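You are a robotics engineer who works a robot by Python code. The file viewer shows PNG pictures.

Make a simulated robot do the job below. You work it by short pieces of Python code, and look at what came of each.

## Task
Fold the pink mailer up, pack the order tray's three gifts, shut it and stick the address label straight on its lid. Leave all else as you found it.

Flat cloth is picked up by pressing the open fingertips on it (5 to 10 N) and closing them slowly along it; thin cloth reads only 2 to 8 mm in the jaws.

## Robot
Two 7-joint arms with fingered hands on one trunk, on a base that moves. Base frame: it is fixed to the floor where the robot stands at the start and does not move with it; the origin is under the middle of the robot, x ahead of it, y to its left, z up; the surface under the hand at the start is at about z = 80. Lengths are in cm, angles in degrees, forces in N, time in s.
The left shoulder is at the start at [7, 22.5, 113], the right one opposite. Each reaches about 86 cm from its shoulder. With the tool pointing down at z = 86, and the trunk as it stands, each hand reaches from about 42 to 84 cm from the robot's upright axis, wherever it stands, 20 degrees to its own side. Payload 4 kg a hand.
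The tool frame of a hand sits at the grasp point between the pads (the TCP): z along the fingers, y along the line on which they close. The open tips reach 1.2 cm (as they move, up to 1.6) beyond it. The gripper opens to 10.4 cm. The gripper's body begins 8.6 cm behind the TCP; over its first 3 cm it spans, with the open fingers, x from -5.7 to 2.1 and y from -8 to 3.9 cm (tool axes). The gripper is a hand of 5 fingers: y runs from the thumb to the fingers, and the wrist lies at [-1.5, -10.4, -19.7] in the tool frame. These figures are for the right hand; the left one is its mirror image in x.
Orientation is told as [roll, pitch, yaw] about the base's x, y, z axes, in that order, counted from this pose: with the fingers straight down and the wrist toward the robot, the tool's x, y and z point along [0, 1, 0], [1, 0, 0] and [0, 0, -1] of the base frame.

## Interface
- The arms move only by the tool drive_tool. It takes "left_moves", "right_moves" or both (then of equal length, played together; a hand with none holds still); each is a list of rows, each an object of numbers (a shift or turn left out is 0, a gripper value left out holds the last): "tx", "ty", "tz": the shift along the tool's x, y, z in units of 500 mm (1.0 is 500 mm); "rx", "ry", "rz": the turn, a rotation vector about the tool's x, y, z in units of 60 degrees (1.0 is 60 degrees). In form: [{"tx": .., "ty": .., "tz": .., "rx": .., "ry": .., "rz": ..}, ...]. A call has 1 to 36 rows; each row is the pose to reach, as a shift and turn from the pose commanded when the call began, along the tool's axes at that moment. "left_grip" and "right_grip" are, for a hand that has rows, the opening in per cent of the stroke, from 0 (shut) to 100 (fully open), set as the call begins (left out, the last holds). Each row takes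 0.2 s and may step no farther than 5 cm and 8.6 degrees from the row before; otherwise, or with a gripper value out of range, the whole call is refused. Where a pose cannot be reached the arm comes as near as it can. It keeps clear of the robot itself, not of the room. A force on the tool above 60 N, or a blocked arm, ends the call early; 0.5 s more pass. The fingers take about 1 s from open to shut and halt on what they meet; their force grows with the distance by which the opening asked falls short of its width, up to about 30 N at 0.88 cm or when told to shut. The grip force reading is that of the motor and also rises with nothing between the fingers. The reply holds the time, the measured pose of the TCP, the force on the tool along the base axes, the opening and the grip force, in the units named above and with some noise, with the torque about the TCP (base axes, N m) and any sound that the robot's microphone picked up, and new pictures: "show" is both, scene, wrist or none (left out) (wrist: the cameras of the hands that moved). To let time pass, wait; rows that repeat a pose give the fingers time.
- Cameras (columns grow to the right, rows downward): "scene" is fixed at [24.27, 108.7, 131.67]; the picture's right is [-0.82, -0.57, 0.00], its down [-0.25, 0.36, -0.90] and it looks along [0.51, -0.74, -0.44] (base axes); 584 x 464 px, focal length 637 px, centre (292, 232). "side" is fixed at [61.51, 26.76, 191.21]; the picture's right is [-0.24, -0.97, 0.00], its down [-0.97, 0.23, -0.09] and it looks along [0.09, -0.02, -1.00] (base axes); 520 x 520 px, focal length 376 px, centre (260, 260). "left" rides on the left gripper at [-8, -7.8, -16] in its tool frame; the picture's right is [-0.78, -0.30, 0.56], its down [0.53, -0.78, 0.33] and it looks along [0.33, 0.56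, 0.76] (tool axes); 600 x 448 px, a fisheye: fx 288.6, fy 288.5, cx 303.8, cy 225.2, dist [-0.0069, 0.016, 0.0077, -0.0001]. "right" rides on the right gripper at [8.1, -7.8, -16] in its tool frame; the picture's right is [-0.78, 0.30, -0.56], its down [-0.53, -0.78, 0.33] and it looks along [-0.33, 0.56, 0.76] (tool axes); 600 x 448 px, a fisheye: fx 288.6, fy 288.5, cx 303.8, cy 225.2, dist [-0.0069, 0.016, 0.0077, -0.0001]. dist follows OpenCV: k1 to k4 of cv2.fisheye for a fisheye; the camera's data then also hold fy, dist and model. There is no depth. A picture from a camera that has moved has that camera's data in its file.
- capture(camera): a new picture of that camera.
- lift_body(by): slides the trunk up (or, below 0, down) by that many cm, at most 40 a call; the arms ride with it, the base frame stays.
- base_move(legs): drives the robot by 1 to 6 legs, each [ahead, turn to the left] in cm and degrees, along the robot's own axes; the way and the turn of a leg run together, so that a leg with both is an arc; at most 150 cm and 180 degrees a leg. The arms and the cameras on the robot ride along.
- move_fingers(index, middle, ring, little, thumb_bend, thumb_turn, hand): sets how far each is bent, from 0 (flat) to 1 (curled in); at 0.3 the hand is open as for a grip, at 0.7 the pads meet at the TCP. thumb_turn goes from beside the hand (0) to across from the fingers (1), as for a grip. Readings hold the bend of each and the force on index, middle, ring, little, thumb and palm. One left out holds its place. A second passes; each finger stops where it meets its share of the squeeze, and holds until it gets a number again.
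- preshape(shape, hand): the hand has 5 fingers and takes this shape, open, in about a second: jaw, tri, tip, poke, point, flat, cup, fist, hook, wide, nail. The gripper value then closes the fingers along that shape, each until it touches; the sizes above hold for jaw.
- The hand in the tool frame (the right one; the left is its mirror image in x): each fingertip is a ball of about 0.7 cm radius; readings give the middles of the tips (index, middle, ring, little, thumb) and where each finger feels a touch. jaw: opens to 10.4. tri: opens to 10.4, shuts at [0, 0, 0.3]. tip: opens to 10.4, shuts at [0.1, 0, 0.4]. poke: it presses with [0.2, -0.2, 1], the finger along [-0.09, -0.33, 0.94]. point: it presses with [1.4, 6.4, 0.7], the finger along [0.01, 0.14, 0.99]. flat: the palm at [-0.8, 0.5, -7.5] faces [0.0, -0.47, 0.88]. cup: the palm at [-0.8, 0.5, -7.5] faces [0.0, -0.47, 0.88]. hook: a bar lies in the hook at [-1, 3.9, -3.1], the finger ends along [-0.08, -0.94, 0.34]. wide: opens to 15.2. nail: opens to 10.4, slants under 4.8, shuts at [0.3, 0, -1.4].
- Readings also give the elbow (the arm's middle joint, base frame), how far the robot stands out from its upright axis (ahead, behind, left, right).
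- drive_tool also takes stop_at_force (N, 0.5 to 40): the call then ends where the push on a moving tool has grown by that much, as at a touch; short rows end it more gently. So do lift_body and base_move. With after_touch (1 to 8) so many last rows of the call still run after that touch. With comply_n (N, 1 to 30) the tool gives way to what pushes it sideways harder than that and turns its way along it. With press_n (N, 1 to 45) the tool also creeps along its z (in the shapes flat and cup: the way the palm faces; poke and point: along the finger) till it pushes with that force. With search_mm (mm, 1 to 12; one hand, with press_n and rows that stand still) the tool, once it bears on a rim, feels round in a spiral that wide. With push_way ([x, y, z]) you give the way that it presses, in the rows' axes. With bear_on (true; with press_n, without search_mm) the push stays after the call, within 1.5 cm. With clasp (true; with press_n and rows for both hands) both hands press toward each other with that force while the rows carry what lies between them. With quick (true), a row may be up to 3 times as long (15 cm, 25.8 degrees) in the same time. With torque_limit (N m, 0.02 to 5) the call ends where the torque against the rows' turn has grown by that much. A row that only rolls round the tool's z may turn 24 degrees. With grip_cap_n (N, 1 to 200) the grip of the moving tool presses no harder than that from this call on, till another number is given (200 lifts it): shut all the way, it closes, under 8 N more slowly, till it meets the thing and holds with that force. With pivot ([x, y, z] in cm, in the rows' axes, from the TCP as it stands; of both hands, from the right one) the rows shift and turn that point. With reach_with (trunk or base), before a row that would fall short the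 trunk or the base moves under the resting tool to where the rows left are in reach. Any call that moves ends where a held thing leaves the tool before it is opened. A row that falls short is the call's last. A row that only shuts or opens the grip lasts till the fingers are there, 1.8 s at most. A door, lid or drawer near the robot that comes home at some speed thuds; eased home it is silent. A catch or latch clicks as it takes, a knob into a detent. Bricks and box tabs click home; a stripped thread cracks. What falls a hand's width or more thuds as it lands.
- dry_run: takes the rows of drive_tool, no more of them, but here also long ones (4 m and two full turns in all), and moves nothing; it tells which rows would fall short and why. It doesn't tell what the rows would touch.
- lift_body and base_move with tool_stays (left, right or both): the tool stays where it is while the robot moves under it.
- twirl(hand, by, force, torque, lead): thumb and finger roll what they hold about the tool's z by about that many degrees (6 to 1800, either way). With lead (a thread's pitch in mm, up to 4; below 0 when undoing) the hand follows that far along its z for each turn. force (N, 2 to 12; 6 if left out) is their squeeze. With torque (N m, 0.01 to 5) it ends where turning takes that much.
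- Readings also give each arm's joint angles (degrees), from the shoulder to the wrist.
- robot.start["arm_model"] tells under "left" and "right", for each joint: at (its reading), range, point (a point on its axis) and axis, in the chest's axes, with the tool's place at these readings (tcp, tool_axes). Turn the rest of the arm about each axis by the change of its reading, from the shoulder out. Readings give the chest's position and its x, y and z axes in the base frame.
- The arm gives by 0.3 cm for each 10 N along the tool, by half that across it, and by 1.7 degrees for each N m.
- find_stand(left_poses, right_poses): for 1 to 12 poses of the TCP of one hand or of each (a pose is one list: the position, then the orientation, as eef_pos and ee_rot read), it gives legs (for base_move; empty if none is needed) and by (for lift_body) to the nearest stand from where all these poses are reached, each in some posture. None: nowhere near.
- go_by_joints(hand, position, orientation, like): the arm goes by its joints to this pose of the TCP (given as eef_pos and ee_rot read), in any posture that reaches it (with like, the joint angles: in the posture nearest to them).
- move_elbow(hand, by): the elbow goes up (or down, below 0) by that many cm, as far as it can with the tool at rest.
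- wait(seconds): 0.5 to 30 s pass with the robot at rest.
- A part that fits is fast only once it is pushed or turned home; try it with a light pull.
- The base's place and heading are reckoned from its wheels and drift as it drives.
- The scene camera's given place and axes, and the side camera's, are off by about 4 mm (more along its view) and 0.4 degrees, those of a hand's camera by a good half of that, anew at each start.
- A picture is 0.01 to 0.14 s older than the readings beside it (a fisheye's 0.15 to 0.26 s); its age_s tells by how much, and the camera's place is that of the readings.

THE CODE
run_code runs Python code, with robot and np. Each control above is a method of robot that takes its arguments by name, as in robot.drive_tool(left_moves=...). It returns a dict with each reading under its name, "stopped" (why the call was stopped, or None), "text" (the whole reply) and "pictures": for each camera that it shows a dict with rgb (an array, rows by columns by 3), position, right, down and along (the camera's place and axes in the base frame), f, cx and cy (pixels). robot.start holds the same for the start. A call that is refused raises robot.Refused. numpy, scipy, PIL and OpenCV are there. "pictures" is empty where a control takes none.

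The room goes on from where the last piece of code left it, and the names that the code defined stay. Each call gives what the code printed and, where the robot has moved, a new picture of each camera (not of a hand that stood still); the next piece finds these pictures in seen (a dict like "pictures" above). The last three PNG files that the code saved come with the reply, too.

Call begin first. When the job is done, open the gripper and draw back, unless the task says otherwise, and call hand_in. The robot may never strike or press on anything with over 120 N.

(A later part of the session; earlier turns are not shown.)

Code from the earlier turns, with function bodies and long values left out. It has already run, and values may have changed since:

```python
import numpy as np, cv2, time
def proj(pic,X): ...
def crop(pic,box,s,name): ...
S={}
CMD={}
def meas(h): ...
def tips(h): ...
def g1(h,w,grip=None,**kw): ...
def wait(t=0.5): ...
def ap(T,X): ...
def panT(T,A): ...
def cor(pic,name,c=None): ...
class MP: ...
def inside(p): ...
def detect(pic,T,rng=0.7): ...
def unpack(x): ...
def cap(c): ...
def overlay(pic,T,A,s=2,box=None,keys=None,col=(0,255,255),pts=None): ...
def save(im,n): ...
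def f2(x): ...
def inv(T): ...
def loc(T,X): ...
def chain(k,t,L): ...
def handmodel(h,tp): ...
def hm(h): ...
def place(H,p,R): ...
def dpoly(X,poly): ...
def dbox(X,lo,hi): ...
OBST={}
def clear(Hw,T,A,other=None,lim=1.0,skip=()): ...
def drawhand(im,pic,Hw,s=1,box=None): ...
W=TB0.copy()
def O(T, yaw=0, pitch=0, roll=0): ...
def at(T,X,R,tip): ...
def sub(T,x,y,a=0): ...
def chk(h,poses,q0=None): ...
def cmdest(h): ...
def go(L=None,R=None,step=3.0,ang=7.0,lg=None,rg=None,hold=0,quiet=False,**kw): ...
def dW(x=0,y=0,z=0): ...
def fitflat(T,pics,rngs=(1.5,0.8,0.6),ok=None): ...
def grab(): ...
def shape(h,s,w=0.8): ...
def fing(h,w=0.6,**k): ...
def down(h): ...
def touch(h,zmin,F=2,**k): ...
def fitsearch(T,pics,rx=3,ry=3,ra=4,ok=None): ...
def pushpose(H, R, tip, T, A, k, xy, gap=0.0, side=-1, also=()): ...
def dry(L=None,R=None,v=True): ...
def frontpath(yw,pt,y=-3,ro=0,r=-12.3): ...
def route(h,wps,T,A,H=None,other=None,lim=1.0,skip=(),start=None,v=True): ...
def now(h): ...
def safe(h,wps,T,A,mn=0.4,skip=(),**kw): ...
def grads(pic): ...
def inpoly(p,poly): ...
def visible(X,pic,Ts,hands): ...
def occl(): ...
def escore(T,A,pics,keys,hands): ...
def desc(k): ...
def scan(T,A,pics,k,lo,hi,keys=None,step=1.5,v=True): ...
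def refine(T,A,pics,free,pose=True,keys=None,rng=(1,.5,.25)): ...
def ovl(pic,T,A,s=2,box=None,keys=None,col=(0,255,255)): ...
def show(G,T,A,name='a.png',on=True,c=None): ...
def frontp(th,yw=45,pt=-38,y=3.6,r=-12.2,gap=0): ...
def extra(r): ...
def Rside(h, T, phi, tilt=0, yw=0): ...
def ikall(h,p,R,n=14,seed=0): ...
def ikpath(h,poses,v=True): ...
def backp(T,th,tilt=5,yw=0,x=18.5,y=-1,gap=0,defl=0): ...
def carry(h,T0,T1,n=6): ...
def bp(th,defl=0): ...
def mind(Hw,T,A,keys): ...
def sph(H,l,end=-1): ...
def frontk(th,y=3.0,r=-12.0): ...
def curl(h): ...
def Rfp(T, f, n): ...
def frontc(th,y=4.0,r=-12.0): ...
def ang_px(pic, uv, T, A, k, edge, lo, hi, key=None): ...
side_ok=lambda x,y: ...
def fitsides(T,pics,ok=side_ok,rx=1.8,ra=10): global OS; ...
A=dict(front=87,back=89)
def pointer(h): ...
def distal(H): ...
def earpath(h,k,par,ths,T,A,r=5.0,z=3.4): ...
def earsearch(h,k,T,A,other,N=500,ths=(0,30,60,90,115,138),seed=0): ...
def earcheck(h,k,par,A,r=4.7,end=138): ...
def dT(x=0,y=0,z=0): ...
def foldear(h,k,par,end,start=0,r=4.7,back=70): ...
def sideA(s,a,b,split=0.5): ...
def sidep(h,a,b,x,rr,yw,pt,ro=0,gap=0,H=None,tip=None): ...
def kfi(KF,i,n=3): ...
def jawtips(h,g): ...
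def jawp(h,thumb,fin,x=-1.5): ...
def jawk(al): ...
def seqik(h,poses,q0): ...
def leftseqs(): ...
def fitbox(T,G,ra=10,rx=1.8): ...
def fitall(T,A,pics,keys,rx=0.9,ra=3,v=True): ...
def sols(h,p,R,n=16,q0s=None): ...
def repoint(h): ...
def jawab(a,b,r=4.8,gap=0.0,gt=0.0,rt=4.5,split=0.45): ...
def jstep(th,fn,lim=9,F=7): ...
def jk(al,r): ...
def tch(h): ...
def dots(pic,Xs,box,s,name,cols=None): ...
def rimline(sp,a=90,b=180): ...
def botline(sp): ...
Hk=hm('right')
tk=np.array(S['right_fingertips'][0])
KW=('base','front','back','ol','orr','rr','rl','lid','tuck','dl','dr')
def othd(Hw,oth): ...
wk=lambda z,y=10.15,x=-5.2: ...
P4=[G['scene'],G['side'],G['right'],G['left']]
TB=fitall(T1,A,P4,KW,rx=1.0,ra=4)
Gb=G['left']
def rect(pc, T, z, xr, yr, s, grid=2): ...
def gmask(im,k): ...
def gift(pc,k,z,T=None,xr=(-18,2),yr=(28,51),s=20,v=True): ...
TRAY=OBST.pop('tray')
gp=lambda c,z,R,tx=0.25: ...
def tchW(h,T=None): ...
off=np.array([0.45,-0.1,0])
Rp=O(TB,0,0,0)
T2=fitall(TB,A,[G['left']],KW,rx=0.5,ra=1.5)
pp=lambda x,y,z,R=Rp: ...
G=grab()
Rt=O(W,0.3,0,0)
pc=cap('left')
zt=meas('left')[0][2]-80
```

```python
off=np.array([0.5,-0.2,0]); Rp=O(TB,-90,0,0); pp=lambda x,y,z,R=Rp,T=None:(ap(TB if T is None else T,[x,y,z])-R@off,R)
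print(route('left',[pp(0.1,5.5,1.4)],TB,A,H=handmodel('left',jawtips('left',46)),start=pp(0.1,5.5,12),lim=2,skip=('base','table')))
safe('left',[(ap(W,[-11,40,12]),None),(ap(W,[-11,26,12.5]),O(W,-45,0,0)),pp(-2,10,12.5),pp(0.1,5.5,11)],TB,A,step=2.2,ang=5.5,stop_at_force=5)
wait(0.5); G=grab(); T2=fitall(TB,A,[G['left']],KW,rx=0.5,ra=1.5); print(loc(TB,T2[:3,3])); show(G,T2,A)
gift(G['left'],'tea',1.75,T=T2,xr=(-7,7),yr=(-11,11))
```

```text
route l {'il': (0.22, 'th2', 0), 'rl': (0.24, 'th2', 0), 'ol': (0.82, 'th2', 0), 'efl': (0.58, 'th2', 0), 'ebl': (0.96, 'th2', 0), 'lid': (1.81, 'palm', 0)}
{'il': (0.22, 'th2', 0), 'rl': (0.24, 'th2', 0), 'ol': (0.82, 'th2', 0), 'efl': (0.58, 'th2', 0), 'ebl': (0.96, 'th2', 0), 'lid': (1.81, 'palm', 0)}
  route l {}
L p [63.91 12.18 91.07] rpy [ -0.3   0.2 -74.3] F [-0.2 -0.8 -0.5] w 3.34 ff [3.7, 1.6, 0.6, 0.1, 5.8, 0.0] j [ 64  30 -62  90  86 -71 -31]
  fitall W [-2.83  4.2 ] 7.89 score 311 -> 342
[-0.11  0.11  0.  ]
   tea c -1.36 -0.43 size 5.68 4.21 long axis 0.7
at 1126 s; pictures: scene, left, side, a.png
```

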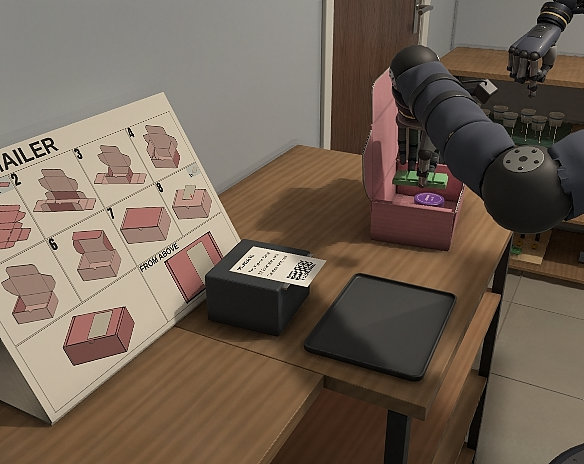

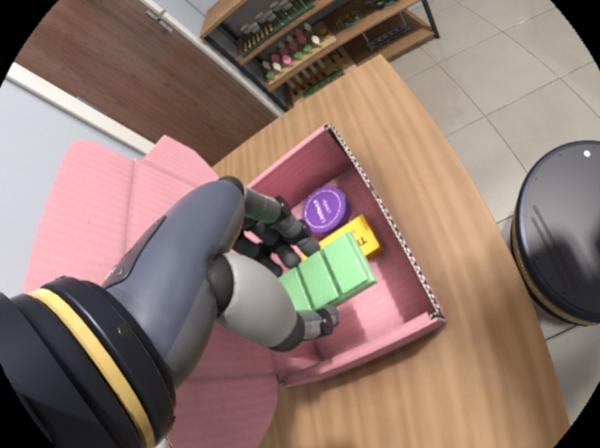

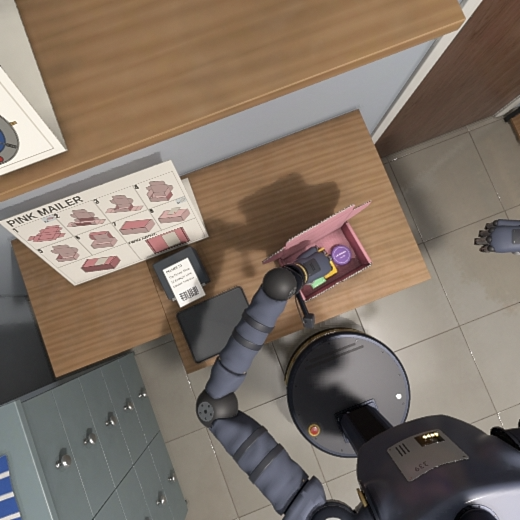

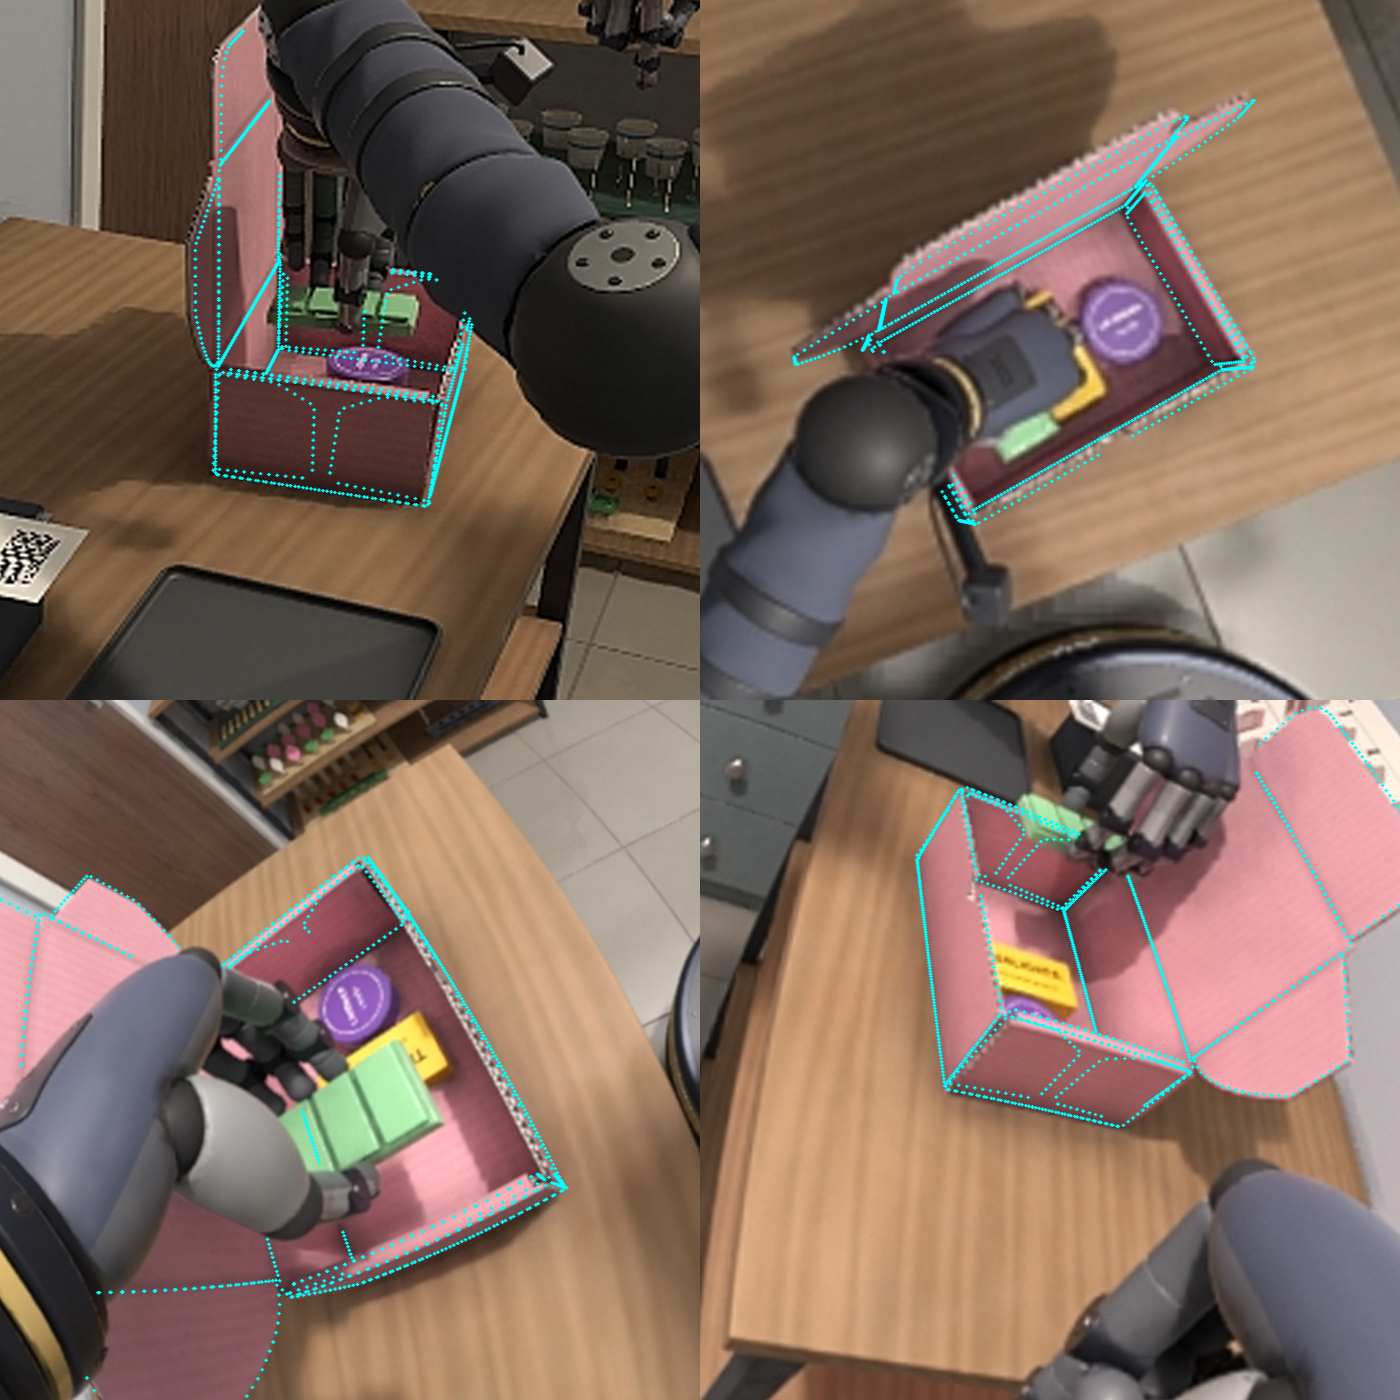

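```python
safe('left',[pp(0.2,5.5,10,T=T2),pp(0.2,5.5,2.8,T=T2)],T2,A,step=0.8,stop_at_force=2.5,mn=0.2)
r=g1('left',pp(0.2,5.5,0.9,T=T2),step=0.2,stop_at_force=1.8); print(tchW('left',T2),loc(T2,meas('left')[0]))
assert loc(T2,meas('left')[0])[2]<1.9
r=g1('left',(None,None),grip=45,hold=5,grip_cap_n=200); print(loc(T2,tips('left')).round(1))
r=g1('left',(CMD['left'][0]+[0,0,4],None),step=0.6,stop_at_force=3)
r=g1('left',(CMD['left'][0]+dT(0,-1,8),None),step=1.2,stop_at_force=3)
safe('left',[(ap(W,[-14,28,16]),O(W,-50,0,0))],TB,A,step=2.5)
wait(0.5); G=grab(); P4=[G['scene'],G['side'],G['right'],G['left']]
TB=fitall(TB,A,P4,KW,rx=0.6,ra=2); show(G,TB,A)
for k,z in (('tin',2.0),('tea',1.75),('wax',1.2)): gift(G['side'],k,z,T=TB,xr=(-7,7),yr=(-11,11))
```

```text
route l {'il': (0.44, 'th2', 1), 'rl': (0.44, 'th2', 1), 'efl': (0.86, 'th2', 1)}
   >> stopped in row 11 (left hand): the force on the tool changed by as much as was asked
L p [64.01 12.35 82.91] rpy [ -0.2   0.2 -74.3] F [0.5 0.3 0.6] w 3.3 ff [3.6, 1.7, 0.7, 0.0, 5.6, 0.0] j [ 56  29 -64  85  82 -65 -38]
   >> stopped in row 5 (left hand): the force on the tool changed by as much as was asked
L p [63.96 12.05 82.49] rpy [  0.   -0.1 -74.4] F [-0.6  0.5  0.3] w 3.31 ff [3.8, 2.7, 0.5, 0.0, 5.9, 0.0] j [ 56  29 -64  85  82 -64 -38]
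[[-1.0, 3.3, 2.1], [0.7, 2.9, 2.0], [2.3, 3.5, 2.3], None, [-0.4, 7.3, 2.0]] [-0.41  5.06  2.49]
Traceback (most recent call last):
  File "code148", line 3, in <module>
    assert loc(T2,meas('left')[0])[2]<1.9
           ^^^^^^^^^^^^^^^^^^^^^^^^^^^^^^
AssertionError
at 1132 s; pictures: scene, left, side
```

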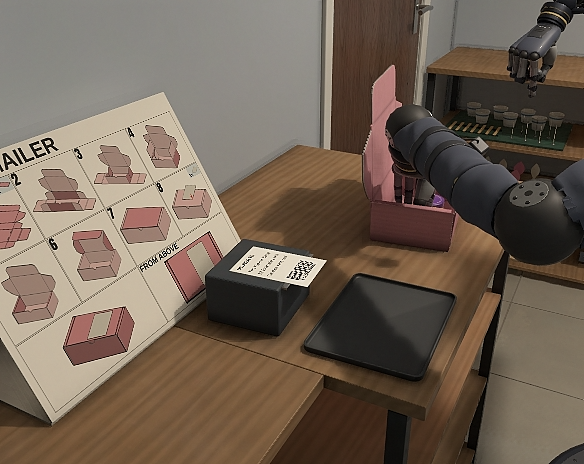

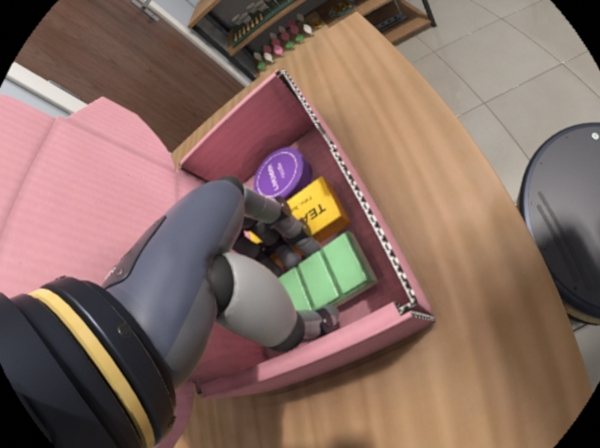

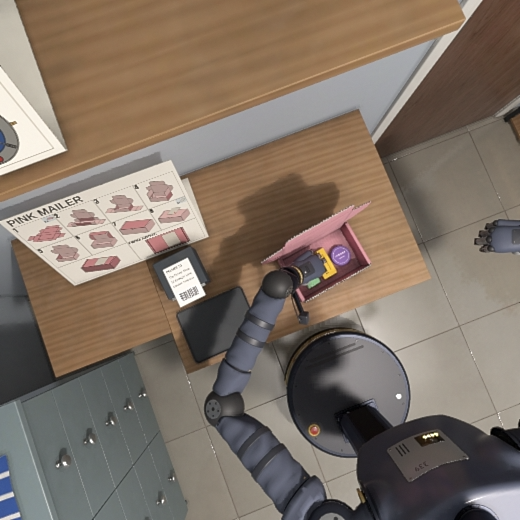

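```python
G=grab(); T2=fitall(T2,A,[G['left']],('base','front','orr','rr','ol','rl'),rx=0.5,ra=1.5)
save(rect(G['left'],T2,1.75,(-7,7),(-11,11),40,grid=1),'g.png')
g1('left',(CMD['left'][0]+dT(0,0.45,0.2),None),step=0.2,stop_at_force=3)
r=g1('left',(CMD['left'][0]+dT(0,0,-1.8),None),step=0.2,stop_at_force=2.0); print(tchW('left',T2),loc(T2,meas('left')[0]))
```

```text
fitall W [-2.64  4.45] 8.0 score 221 -> 348
L p [63.81 12.57 82.72] rpy [ -0.1  -0.1 -74.4] F [ 0.9 -0.3 -0.1] w 3.31 ff [3.7, 1.8, 0.6, 0.0, 6.1, 0.0] j [ 56  30 -64  86  82 -64 -38]
   >> stopped in row 3 (left hand): the force on the tool changed by as much as was asked
L p [63.98 12.66 82.42] rpy [  0.   -0.1 -74.3] F [0.9 0.2 1.2] w 3.31 ff [3.9, 3.2, 0.4, 0.0, 7.1, 0.0] j [ 56  30 -64  85  82 -64 -38]
[[-1.1, 3.6, 2.0], [0.6, 3.1, 1.9], [2.2, 3.9, 2.2], None, [-0.5, 7.6, 1.9]] [-0.44  5.42  2.42]
at 1134 s; pictures: scene, left, side, g.png
```

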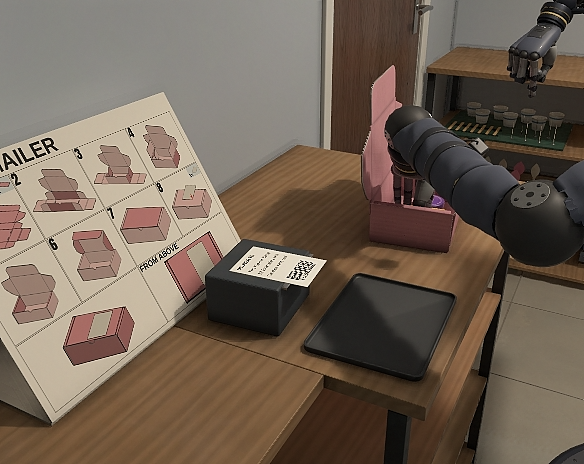

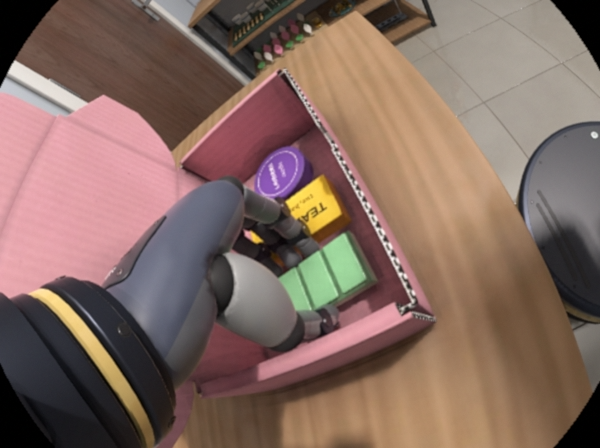

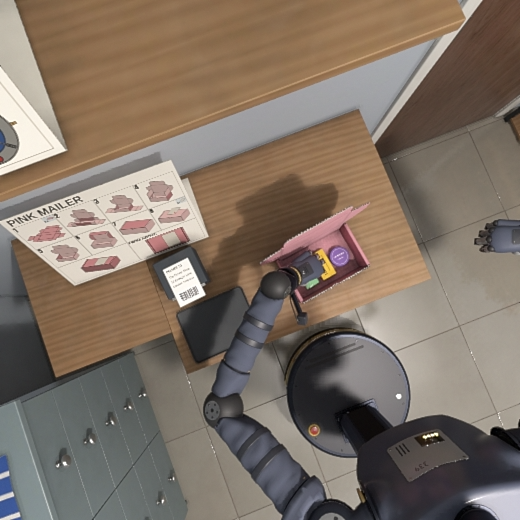

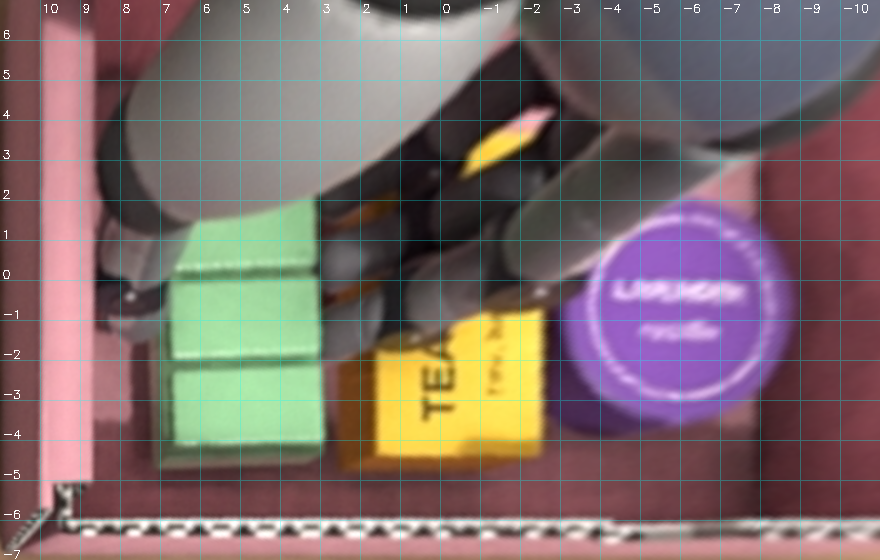

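```python
g1('left',(CMD['left'][0]+dT(0,0,0.5),O(TB,-90,7,0)),step=0.2,ang=2,stop_at_force=3)
g1('left',(CMD['left'][0]+dT(0,0.55,0),None),step=0.2,stop_at_force=3)
r=g1('left',(CMD['left'][0]+dT(0,0,-2.0),None),step=0.15,stop_at_force=2.2); print(tchW('left',T2),loc(T2,meas('left')[0]))
G=grab(); T2=fitall(T2,A,[G['left']],('base','front','orr','rr','ol','rl'),rx=0.7,ra=2)
save(rect(G['left'],T2,1.2,(-7,7),(-11,11),40,grid=1),'g.png')
```

```text
L p [63.83 12.82 82.96] rpy [  0.1   7.  -74.1] F [ 0.  -0.1 -0.6] w 3.32 ff [3.9, 1.7, 0.6, 0.0, 5.5, 0.0] j [ 59  27 -67  85  78 -69 -33]
L p [63.76 13.19 83.02] rpy [  0.2   7.  -74.2] F [-0.1 -0.1  0.8] w 3.32 ff [3.7, 1.7, 0.6, 0.0, 5.5, 0.1] j [ 59  28 -66  85  78 -69 -34]
   >> stopped in row 5 (left hand): the force on the tool changed by as much as was asked
L p [63.79 13.21 82.61] rpy [  0.3   6.8 -74.1] F [0.2 0.1 0.7] w 3.32 ff [3.6, 3.3, 0.6, 0.1, 5.6, 0.1] j [ 59  28 -66  85  78 -69 -34]
[[-1.1, 4.3, 2.0], [0.5, 4.2, 1.9], [2.2, 4.4, 2.3], None, [-0.5, 8.3, 2.4]] [-0.47  6.    2.61]
  fitall W [-2.71  4.92] 7.1 score 222 -> 358
at 1138 s; pictures: scene, left, side, g.png
```

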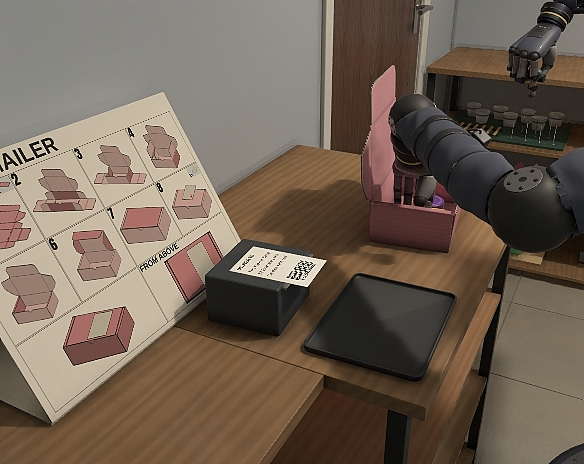

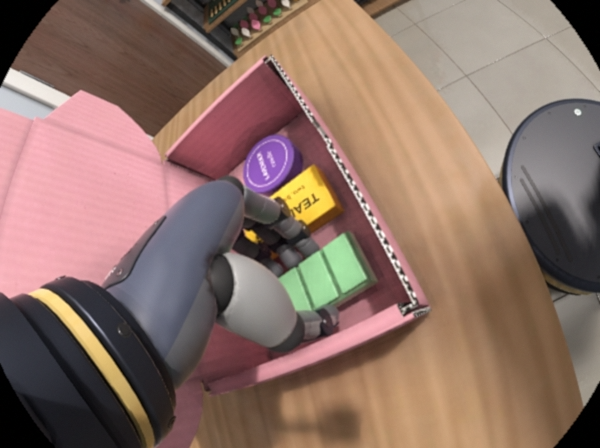

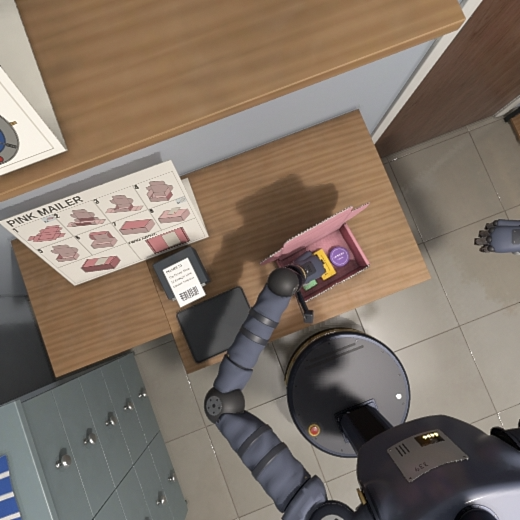

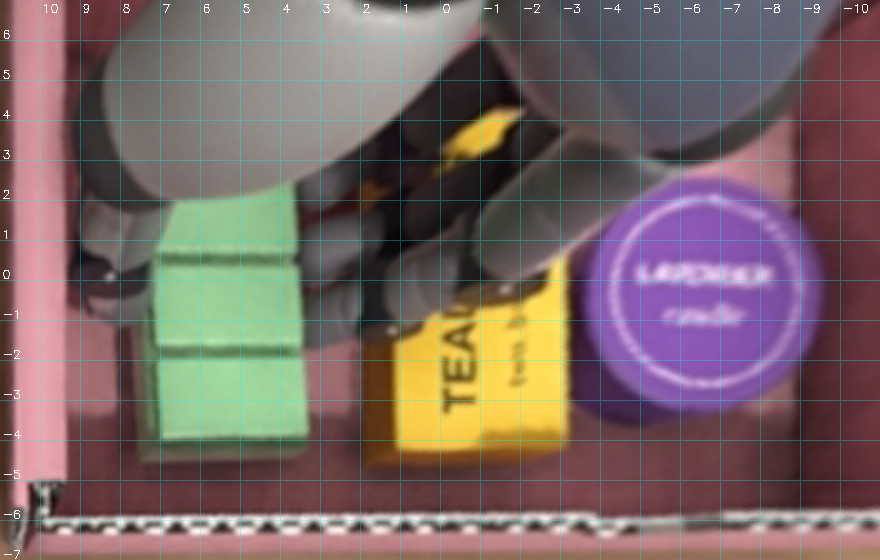

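```python
print(loc(T2,tips('left')).round(2))
for i in range(4):
    r=g1('left',(CMD['left'][0]+dT(0,0,-0.15),None),step=0.15,hold=3,quiet=True); print(loc(T2,meas('left')[0]).round(2),S['left_mean force'],S['left_finger forces'],tchW('left',T2))
    if S['left_mean force'][2]>3.5: break
G=grab(); crop(G['left'],(230,170,400,340),6,'g.png'); u=proj(G['right'],ap(TB,[[0,3,3]]))[0].astype(int); crop(G['right'],(u[0]-45,u[1]-45,u[0]+45,u[1]+45),10,'h.png')
```

```text
[[-1.06  3.27  1.87]
 [ 0.49  3.28  1.92]
 [ 2.13  3.34  2.37]
 [ 3.72  3.35  3.53]
 [-0.59  8.21  2.67]]
[-0.55  5.51  2.59] [-0.37, 0.43, 1.97] [3.7, 4.7, 0.5, 0.1, 5.6, 0.0] [[-1.0, 3.8, 2.0], [0.6, 1.7, 2.0], [2.2, 4.0, 2.3], None, [-0.6, 7.7, 2.3]]
[-0.55  5.48  2.56] [-0.17, 0.44, 3.6] [3.7, 6.5, 0.5, 0.0, 5.7, 0.1] [[-1.1, 3.7, 1.9], [0.6, 1.6, 1.9], [2.2, 4.1, 2.3], None, [-0.6, 7.7, 2.3]]
at 1139 s; pictures: scene, side, g.png, h.png
```

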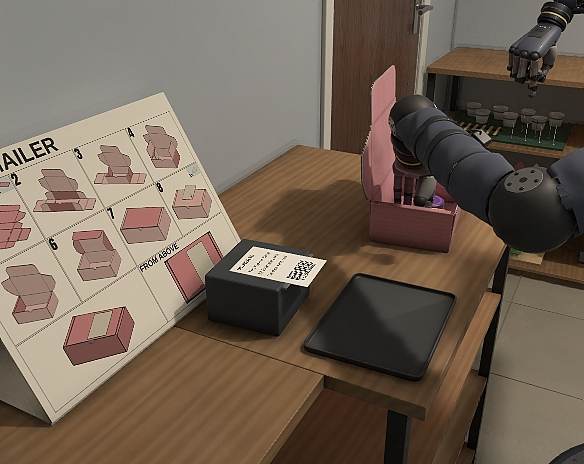

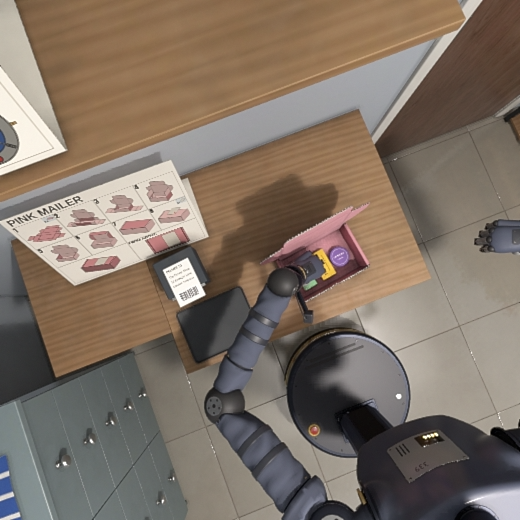

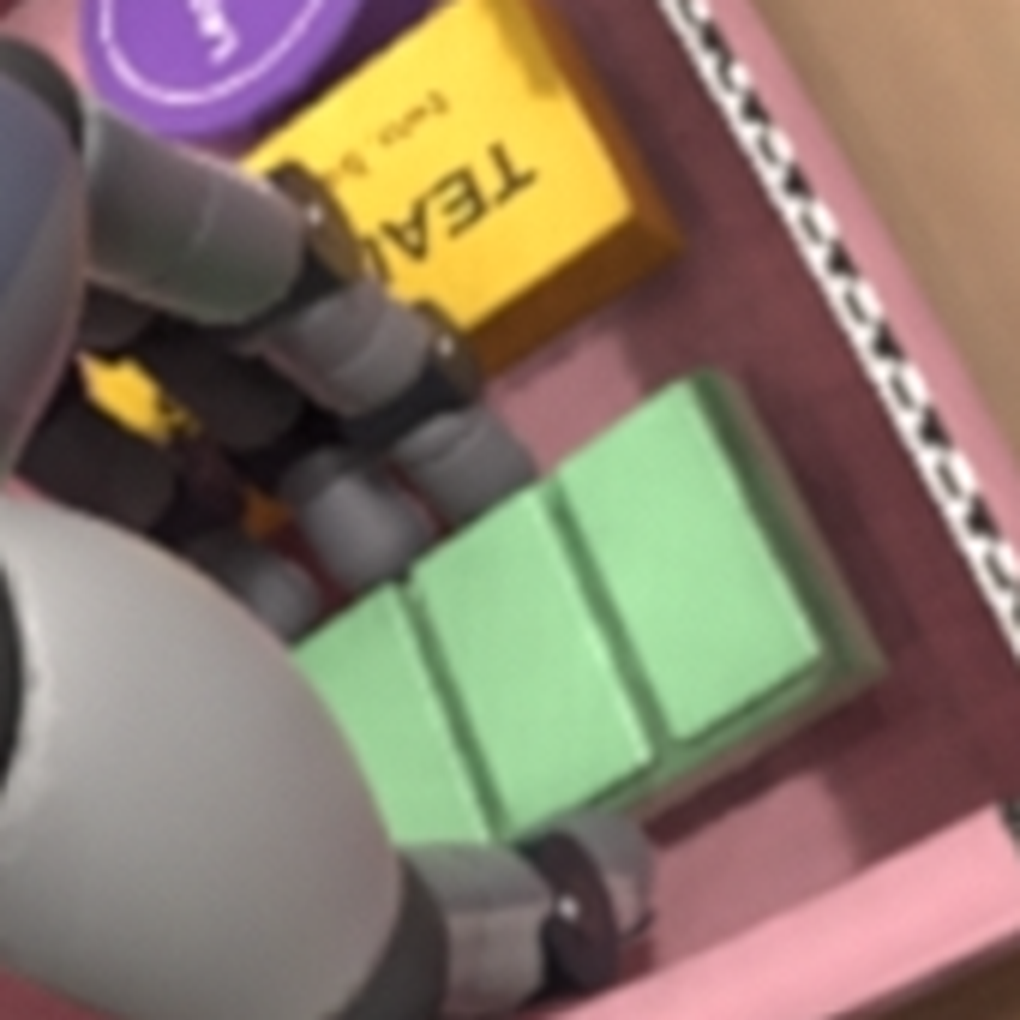

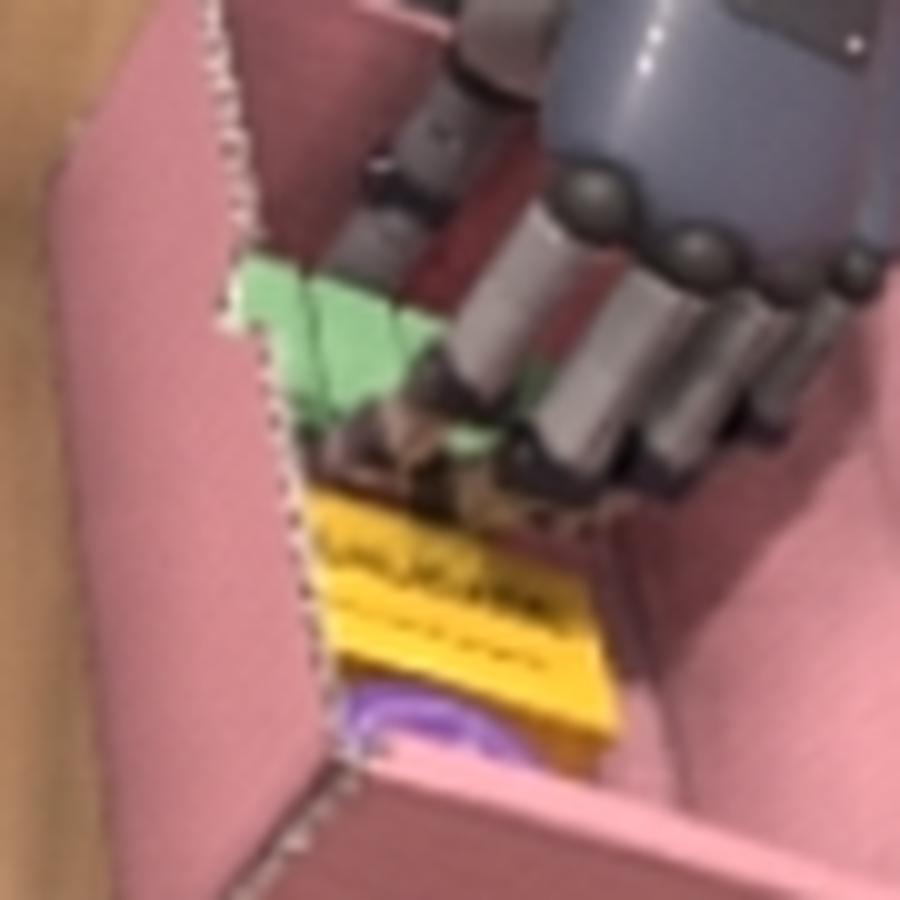

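```python
g1('left',(CMD['left'][0]+dT(0,0,0.3),None),step=0.15,quiet=True)
r=g1('left',(None,None),grip=0,hold=4,grip_cap_n=1.5); print(tchW('left',T2))
r=g1('left',(None,None),grip=44,hold=5,grip_cap_n=200); print(loc(T2,tips('left')).round(1))
r=g1('left',(CMD['left'][0]+[0,0,3],None),step=0.6,stop_at_force=3)
r=g1('left',(CMD['left'][0]+dT(0,-1.2,8),None),step=1.2,stop_at_force=3)
safe('left',[(ap(W,[-14,28,16]),O(W,-50,0,0))],T2,A,step=2.5)
wait(0.5); G=grab(); P4=[G['scene'],G['side'],G['right'],G['left']]
TB=fitall(T2,A,P4,KW,rx=0.6,ra=2); show(G,TB,A)
for k,z in (('tin',2.0),('tea',1.75),('wax',1.2)): gift(G['side'],k,z,T=TB,xr=(-7,7),yr=(-11,11))
```

```text
L p [63.79 13.19 82.61] rpy [  0.2   6.9 -74.2] F [-0.5 -0.2  0.6] w 3.38 ff [1.3, 1.3, 0.1, 0.0, 1.8, 0.0] j [ 59  28 -66  85  78 -69 -34]
[[-1.1, 3.8, 1.9], [0.7, 1.6, 2.1], None, None, [-0.6, 7.7, 2.4]]
L p [63.82 13.17 82.56] rpy [  0.2   6.9 -74.2] F [ 0.1 -0.5  0.8] w 4.57 ff [0.0, 1.0, 0.0, 0.1, 0.8, 0.1] j [ 59  28 -66  85  78 -69 -34]
[[-1.1  2.5  1.8]
 [ 0.6  2.6  1.8]
 [ 2.3  2.4  2.1]
 [ 3.9  2.2  3.4]
 [-0.6  8.6  2.7]]
L p [63.76 13.27 85.61] rpy [  0.1   7.  -74.1] F [ 0.8  0.1 -0.1] w 4.44 ff [0.0, 0.0, 0.1, 0.1, 0.0, 0.1] j [ 61  28 -65  87  79 -72 -32]
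L p [64.18 12.12 93.65] rpy [  0.2   7.  -74.2] F [ 0.2 -0.5  0.2] w 4.45 ff [0.0, 0.0, 0.0, 0.1, 0.0, 0.0] j [ 68  26 -62  89  83 -79 -27]
  route l {}
L p [51.4  29.28 95.91] rpy [ -0.1   0.  -42.7] F [0.8 0.5 0.3] w 4.45 ff [0.1, 0.1, 0.1, 0.0, 0.0, 0.0] j [ 51  73 -48 126  85 -62  -2]
  fitall W [-2.54  5.03] 7.4 score 1384 -> 1420
   tin c -0.8 -6.15 size 5.8 5.4 long axis 0.0
   tea c -0.59 -1.08 size 8.23 4.32 long axis -1.2
   wax c -0.22 5.98 size 8.51 3.64 long axis 1.8
at 1152 s; pictures: scene, left, side, a.png
```

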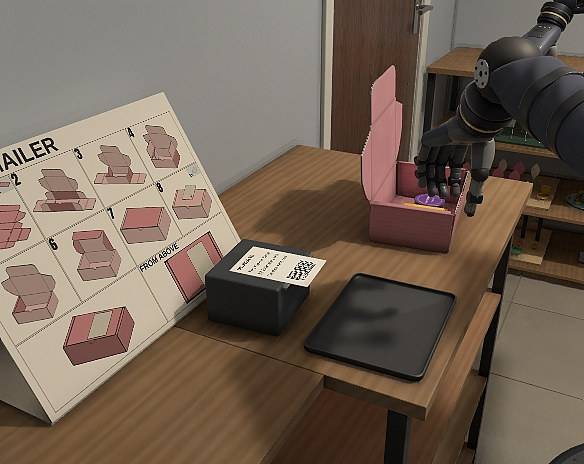

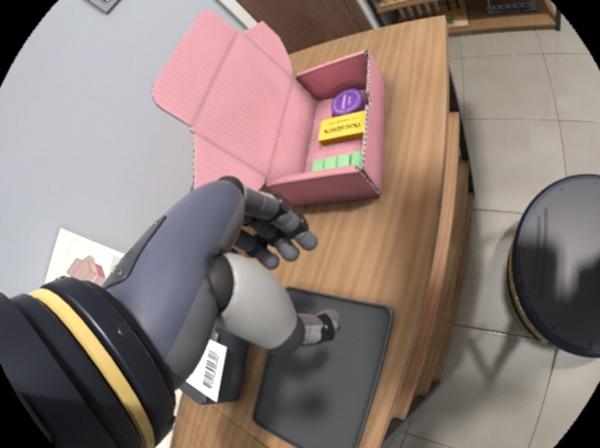

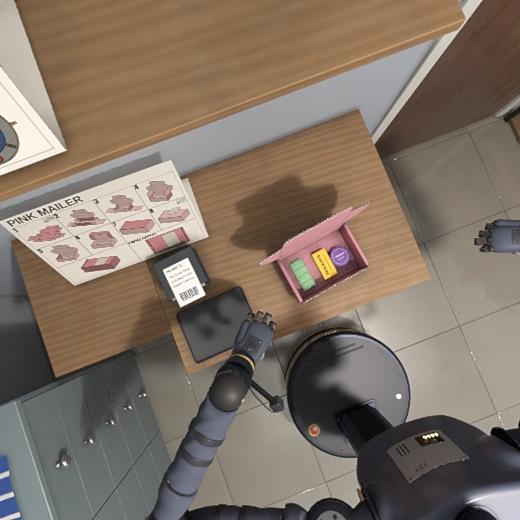

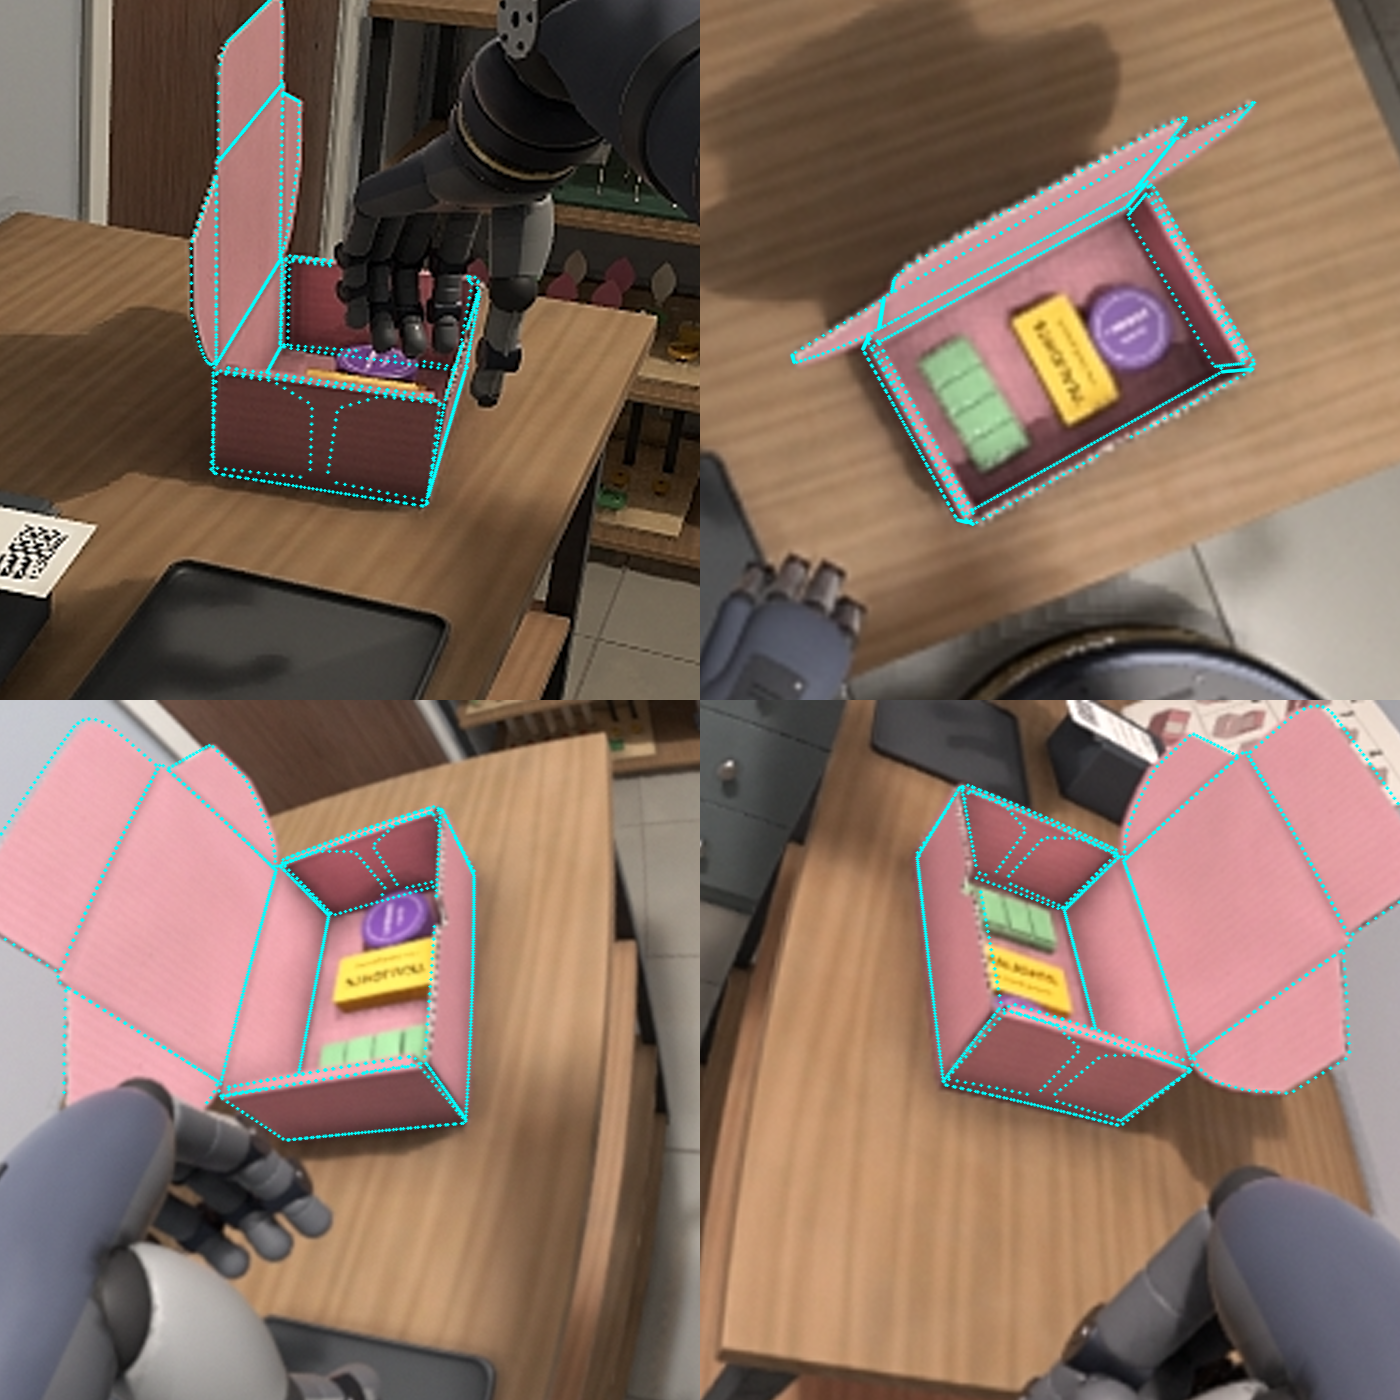

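```python
def setgifts():
    OBST['tin']=(TB,[-3.7,-9.0,0],[2.1,-3.3,2.0]); OBST['tea']=(TB,[-4.7,-3.25,0],[3.55,1.05,1.8]); OBST['wax']=(TB,[-4.7,4.0,0],[4.3,8.0,1.25])
setgifts(); OBST['tray']=TRAY
g1('left',(None,None),grip=0,hold=5,grip_cap_n=200); HJ={'left':hm('left')}; TJ={'left':np.array(S['left_fingertips'][0])}; print(S['left_fingertips'])
def dustpath(h,ths,pt=-45,y0=-100,k=0.8,r=4.3,u=7.5,gap=0,flex=True):
    key='dl' if h=='left' else 'dr'; sg=1 if h=='left' else -1; out=[]
    for th in ths:
        lid=np.interp(th,[0,15,35,55,75,90,115],[0,7,12,10,4,0,-4]) if flex else 0
        AA={**A,key:th,'lid':A.get('lid',0)+lid}; R=O(TB,sg*(y0+max(0,th-60)*k),pt,0)
        out.append((pushpose(HJ[h],R,TJ[h],TB,AA,key,(13.8+u,sg*(9.75+r)),gap),AA))
    return out
best=[]
for yw in (20,35,50):
    for x in (-1,0.5):
        R=O(TB,yw,-15,0); w=at(TB,[x,2.5,0.9],R,tk); Hw=place(Hk,*w)
        print(yw,x,clear(Hw,TB,{**A,'lid':14},None,lim=1.5,skip=('base','table'))[:4],seqik('right',[w],S['right_joint angles'])[:3])
R=O(TB,35,-15,0); wh=at(TB,[-0.5,2.5,0.9],R,tk); oth=place(Hk,*wh)
for pt in (-30,-45,-60):
    dp=dustpath('left',[0,15,35,55,75,90,105,118],pt)
    print(pt,seqik('left',[d[0] for d in dp],S['left_joint angles'])[:3])
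    for w,AA in dp: print('   ',AA['dl'],loc(panT(TB,AA)['dl'],w[0]+w[1]@TJ['left']).round(1),[c for c in clear(place(HJ['left'],*w),TB,AA,oth,lim=0.6)][:4])
```

```text
L p [51.39 29.29 95.91] rpy [ -0.1   0.1 -42.7] F [ 0.1  0.2 -0.3] w 0.0 ff [0.0, 0.0, 0.0, 0.0, 0.0, 0.1] j [ 51  73 -48 126  85 -62  -2]
[[-0.66, 0.43, 0.46], [0.97, 0.38, 0.31], [2.83, 0.37, -0.01], [4.35, 0.53, -1.15], [0.05, -0.03, 0.15]]
20 -1 [(-0.57, 'front', 'th1'), (0.69, 'wax', 'ix3'), (0.71, 'tea', 'th2'), (0.75, 'tea', 'ix3')] (np.float64(0.0), np.float64(0.0), array([ 82,  25, 115,  40, 160,  51, 164]))
20 0.5 [(0.69, 'wax', 'ix3'), (0.71, 'tea', 'th2'), (0.75, 'tea', 'ix3'), (0.93, 'front', 'th1')] (np.float64(0.0), np.float64(0.0), array([ 85,  25, 115,  44, 159,  52, 164]))
35 -1 [(0.11, 'front', 'th1'), (0.55, 'tea', 'th2'), (0.64, 'wax', 'ix3'), (0.75, 'tea', 'ix3')] (np.float64(0.0), np.float64(0.0), array([ 87,  31, 115,  43, 140,  53, 166]))
35 0.5 [(0.55, 'tea', 'th2'), (0.64, 'wax', 'ix3'), (0.75, 'tea', 'ix3')] (np.float64(0.0), np.float64(0.0), array([ 89,  30, 115,  47, 139,  54, 165]))
50 -1 [(0.55, 'tea', 'th2'), (0.58, 'wax', 'ix3'), (0.75, 'tea', 'ix3'), (1.11, 'front', 'th1')] (np.float64(0.0), np.float64(0.0), array([ 94,  37, 111,  49, 119,  55, 151]))
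50 0.5 [(0.55, 'tea', 'th2'), (0.58, 'wax', 'ix3'), (0.75, 'tea', 'ix3')] (np.float64(0.0), np.float64(0.0), array([ 96,  36, 111,  53, 117,  56, 150]))
-30 (np.float64(0.0), np.float64(0.0), array([ 98,  50, 111,  34,  51,  25,  90]))
    0 [21.3 14.1 -1. ] [(0.0, 'dl', 'ix2')]
    15 [21.3 14.  -0.7] [(0.0, 'dl', 'ix3')]
    35 [21.3 14.1 -0.7] [(-0.0, 'dl', 'ix3')]
    55 [21.3 14.1 -0.7] [(0.0, 'dl', 'ix3'), (0.04, 'dl', 'mi2')]
    75 [21.3 14.  -1. ] [(0.0, 'dl', 'mi2'), (0.2, 'dl', 'ix2')]
    90 [21.3 14.  -1.1] [(-0.0, 'dl', 'mi2'), (0.3, 'dl', 'ix2')]
    105 [21.3 14.  -1.2] [(0.0, 'dl', 'mi2'), (0.39, 'dl', 'ix2')]
    118 [21.3 14.  -1.2] [(0.0, 'dl', 'mi2'), (0.47, 'dl', 'ix2')]
-45 (np.float64(0.0), np.float64(0.0), array([ 85,  46, 119,  35,  44,  20,  83]))
    0 [21.3 14.1 -0.8] [(-0.0, 'dl', 'ix2')]
    15 [21.3 14.  -0.7] [(0.0, 'dl', 'ix3')]
    35 [21.3 14.1 -0.7] [(-0.0, 'dl', 'ix3')]
    55 [21.3 14.1 -0.7] [(0.0, 'dl', 'ix3'), (0.56, 'dl', 'mi2')]
    75 [21.3 14.  -0.7] [(0.0, 'dl', 'ix3'), (0.19, 'dl', 'mi2')]
    90 [21.3 14.  -0.7] [(-0.0, 'dl', 'ix3'), (0.1, 'dl', 'mi3')]
    105 [21.3 14.1 -0.7] [(0.0, 'dl', 'ix3'), (0.07, 'dl', 'mi2')]
    118 [21.3 14.1 -0.7] [(-0.0, 'dl', 'ix3'), (0.07, 'dl', 'mi3')]
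-60 (np.float64(0.01), np.float64(0.0), array([ 77,  41, 127,  18,  40,  11,  73]))
    0 [21.3 14.  -0.7] [(0.0, 'dl', 'ix2')]
    15 [21.3 14.  -0.7] [(0.0, 'dl', 'ix3')]
    35 [21.3 14.1 -0.7] [(-0.0, 'dl', 'ix3')]
    55 [21.3 14.1 -0.7] [(-0.0, 'dl', 'ix3')]
    75 [21.3 14.  -0.7] [(0.0, 'dl', 'ix3')]
    90 [21.3 14.  -0.7] [(-0.0, 'dl', 'ix3'), (0.54, 'dl', 'mi3')]
    105 [21.3 14.1 -0.7] [(0.0, 'dl', 'ix3'), (0.47, 'dl', 'mi3'), (0.6, 'dl', 'th3')]
    118 [21.3 14.1 -0.7] [(-0.0, 'dl', 'ix3'), (0.4, 'dl', 'mi3'), (0.56, 'dl', 'th3')]
at 1155 s; pictures: scene, left, side
```

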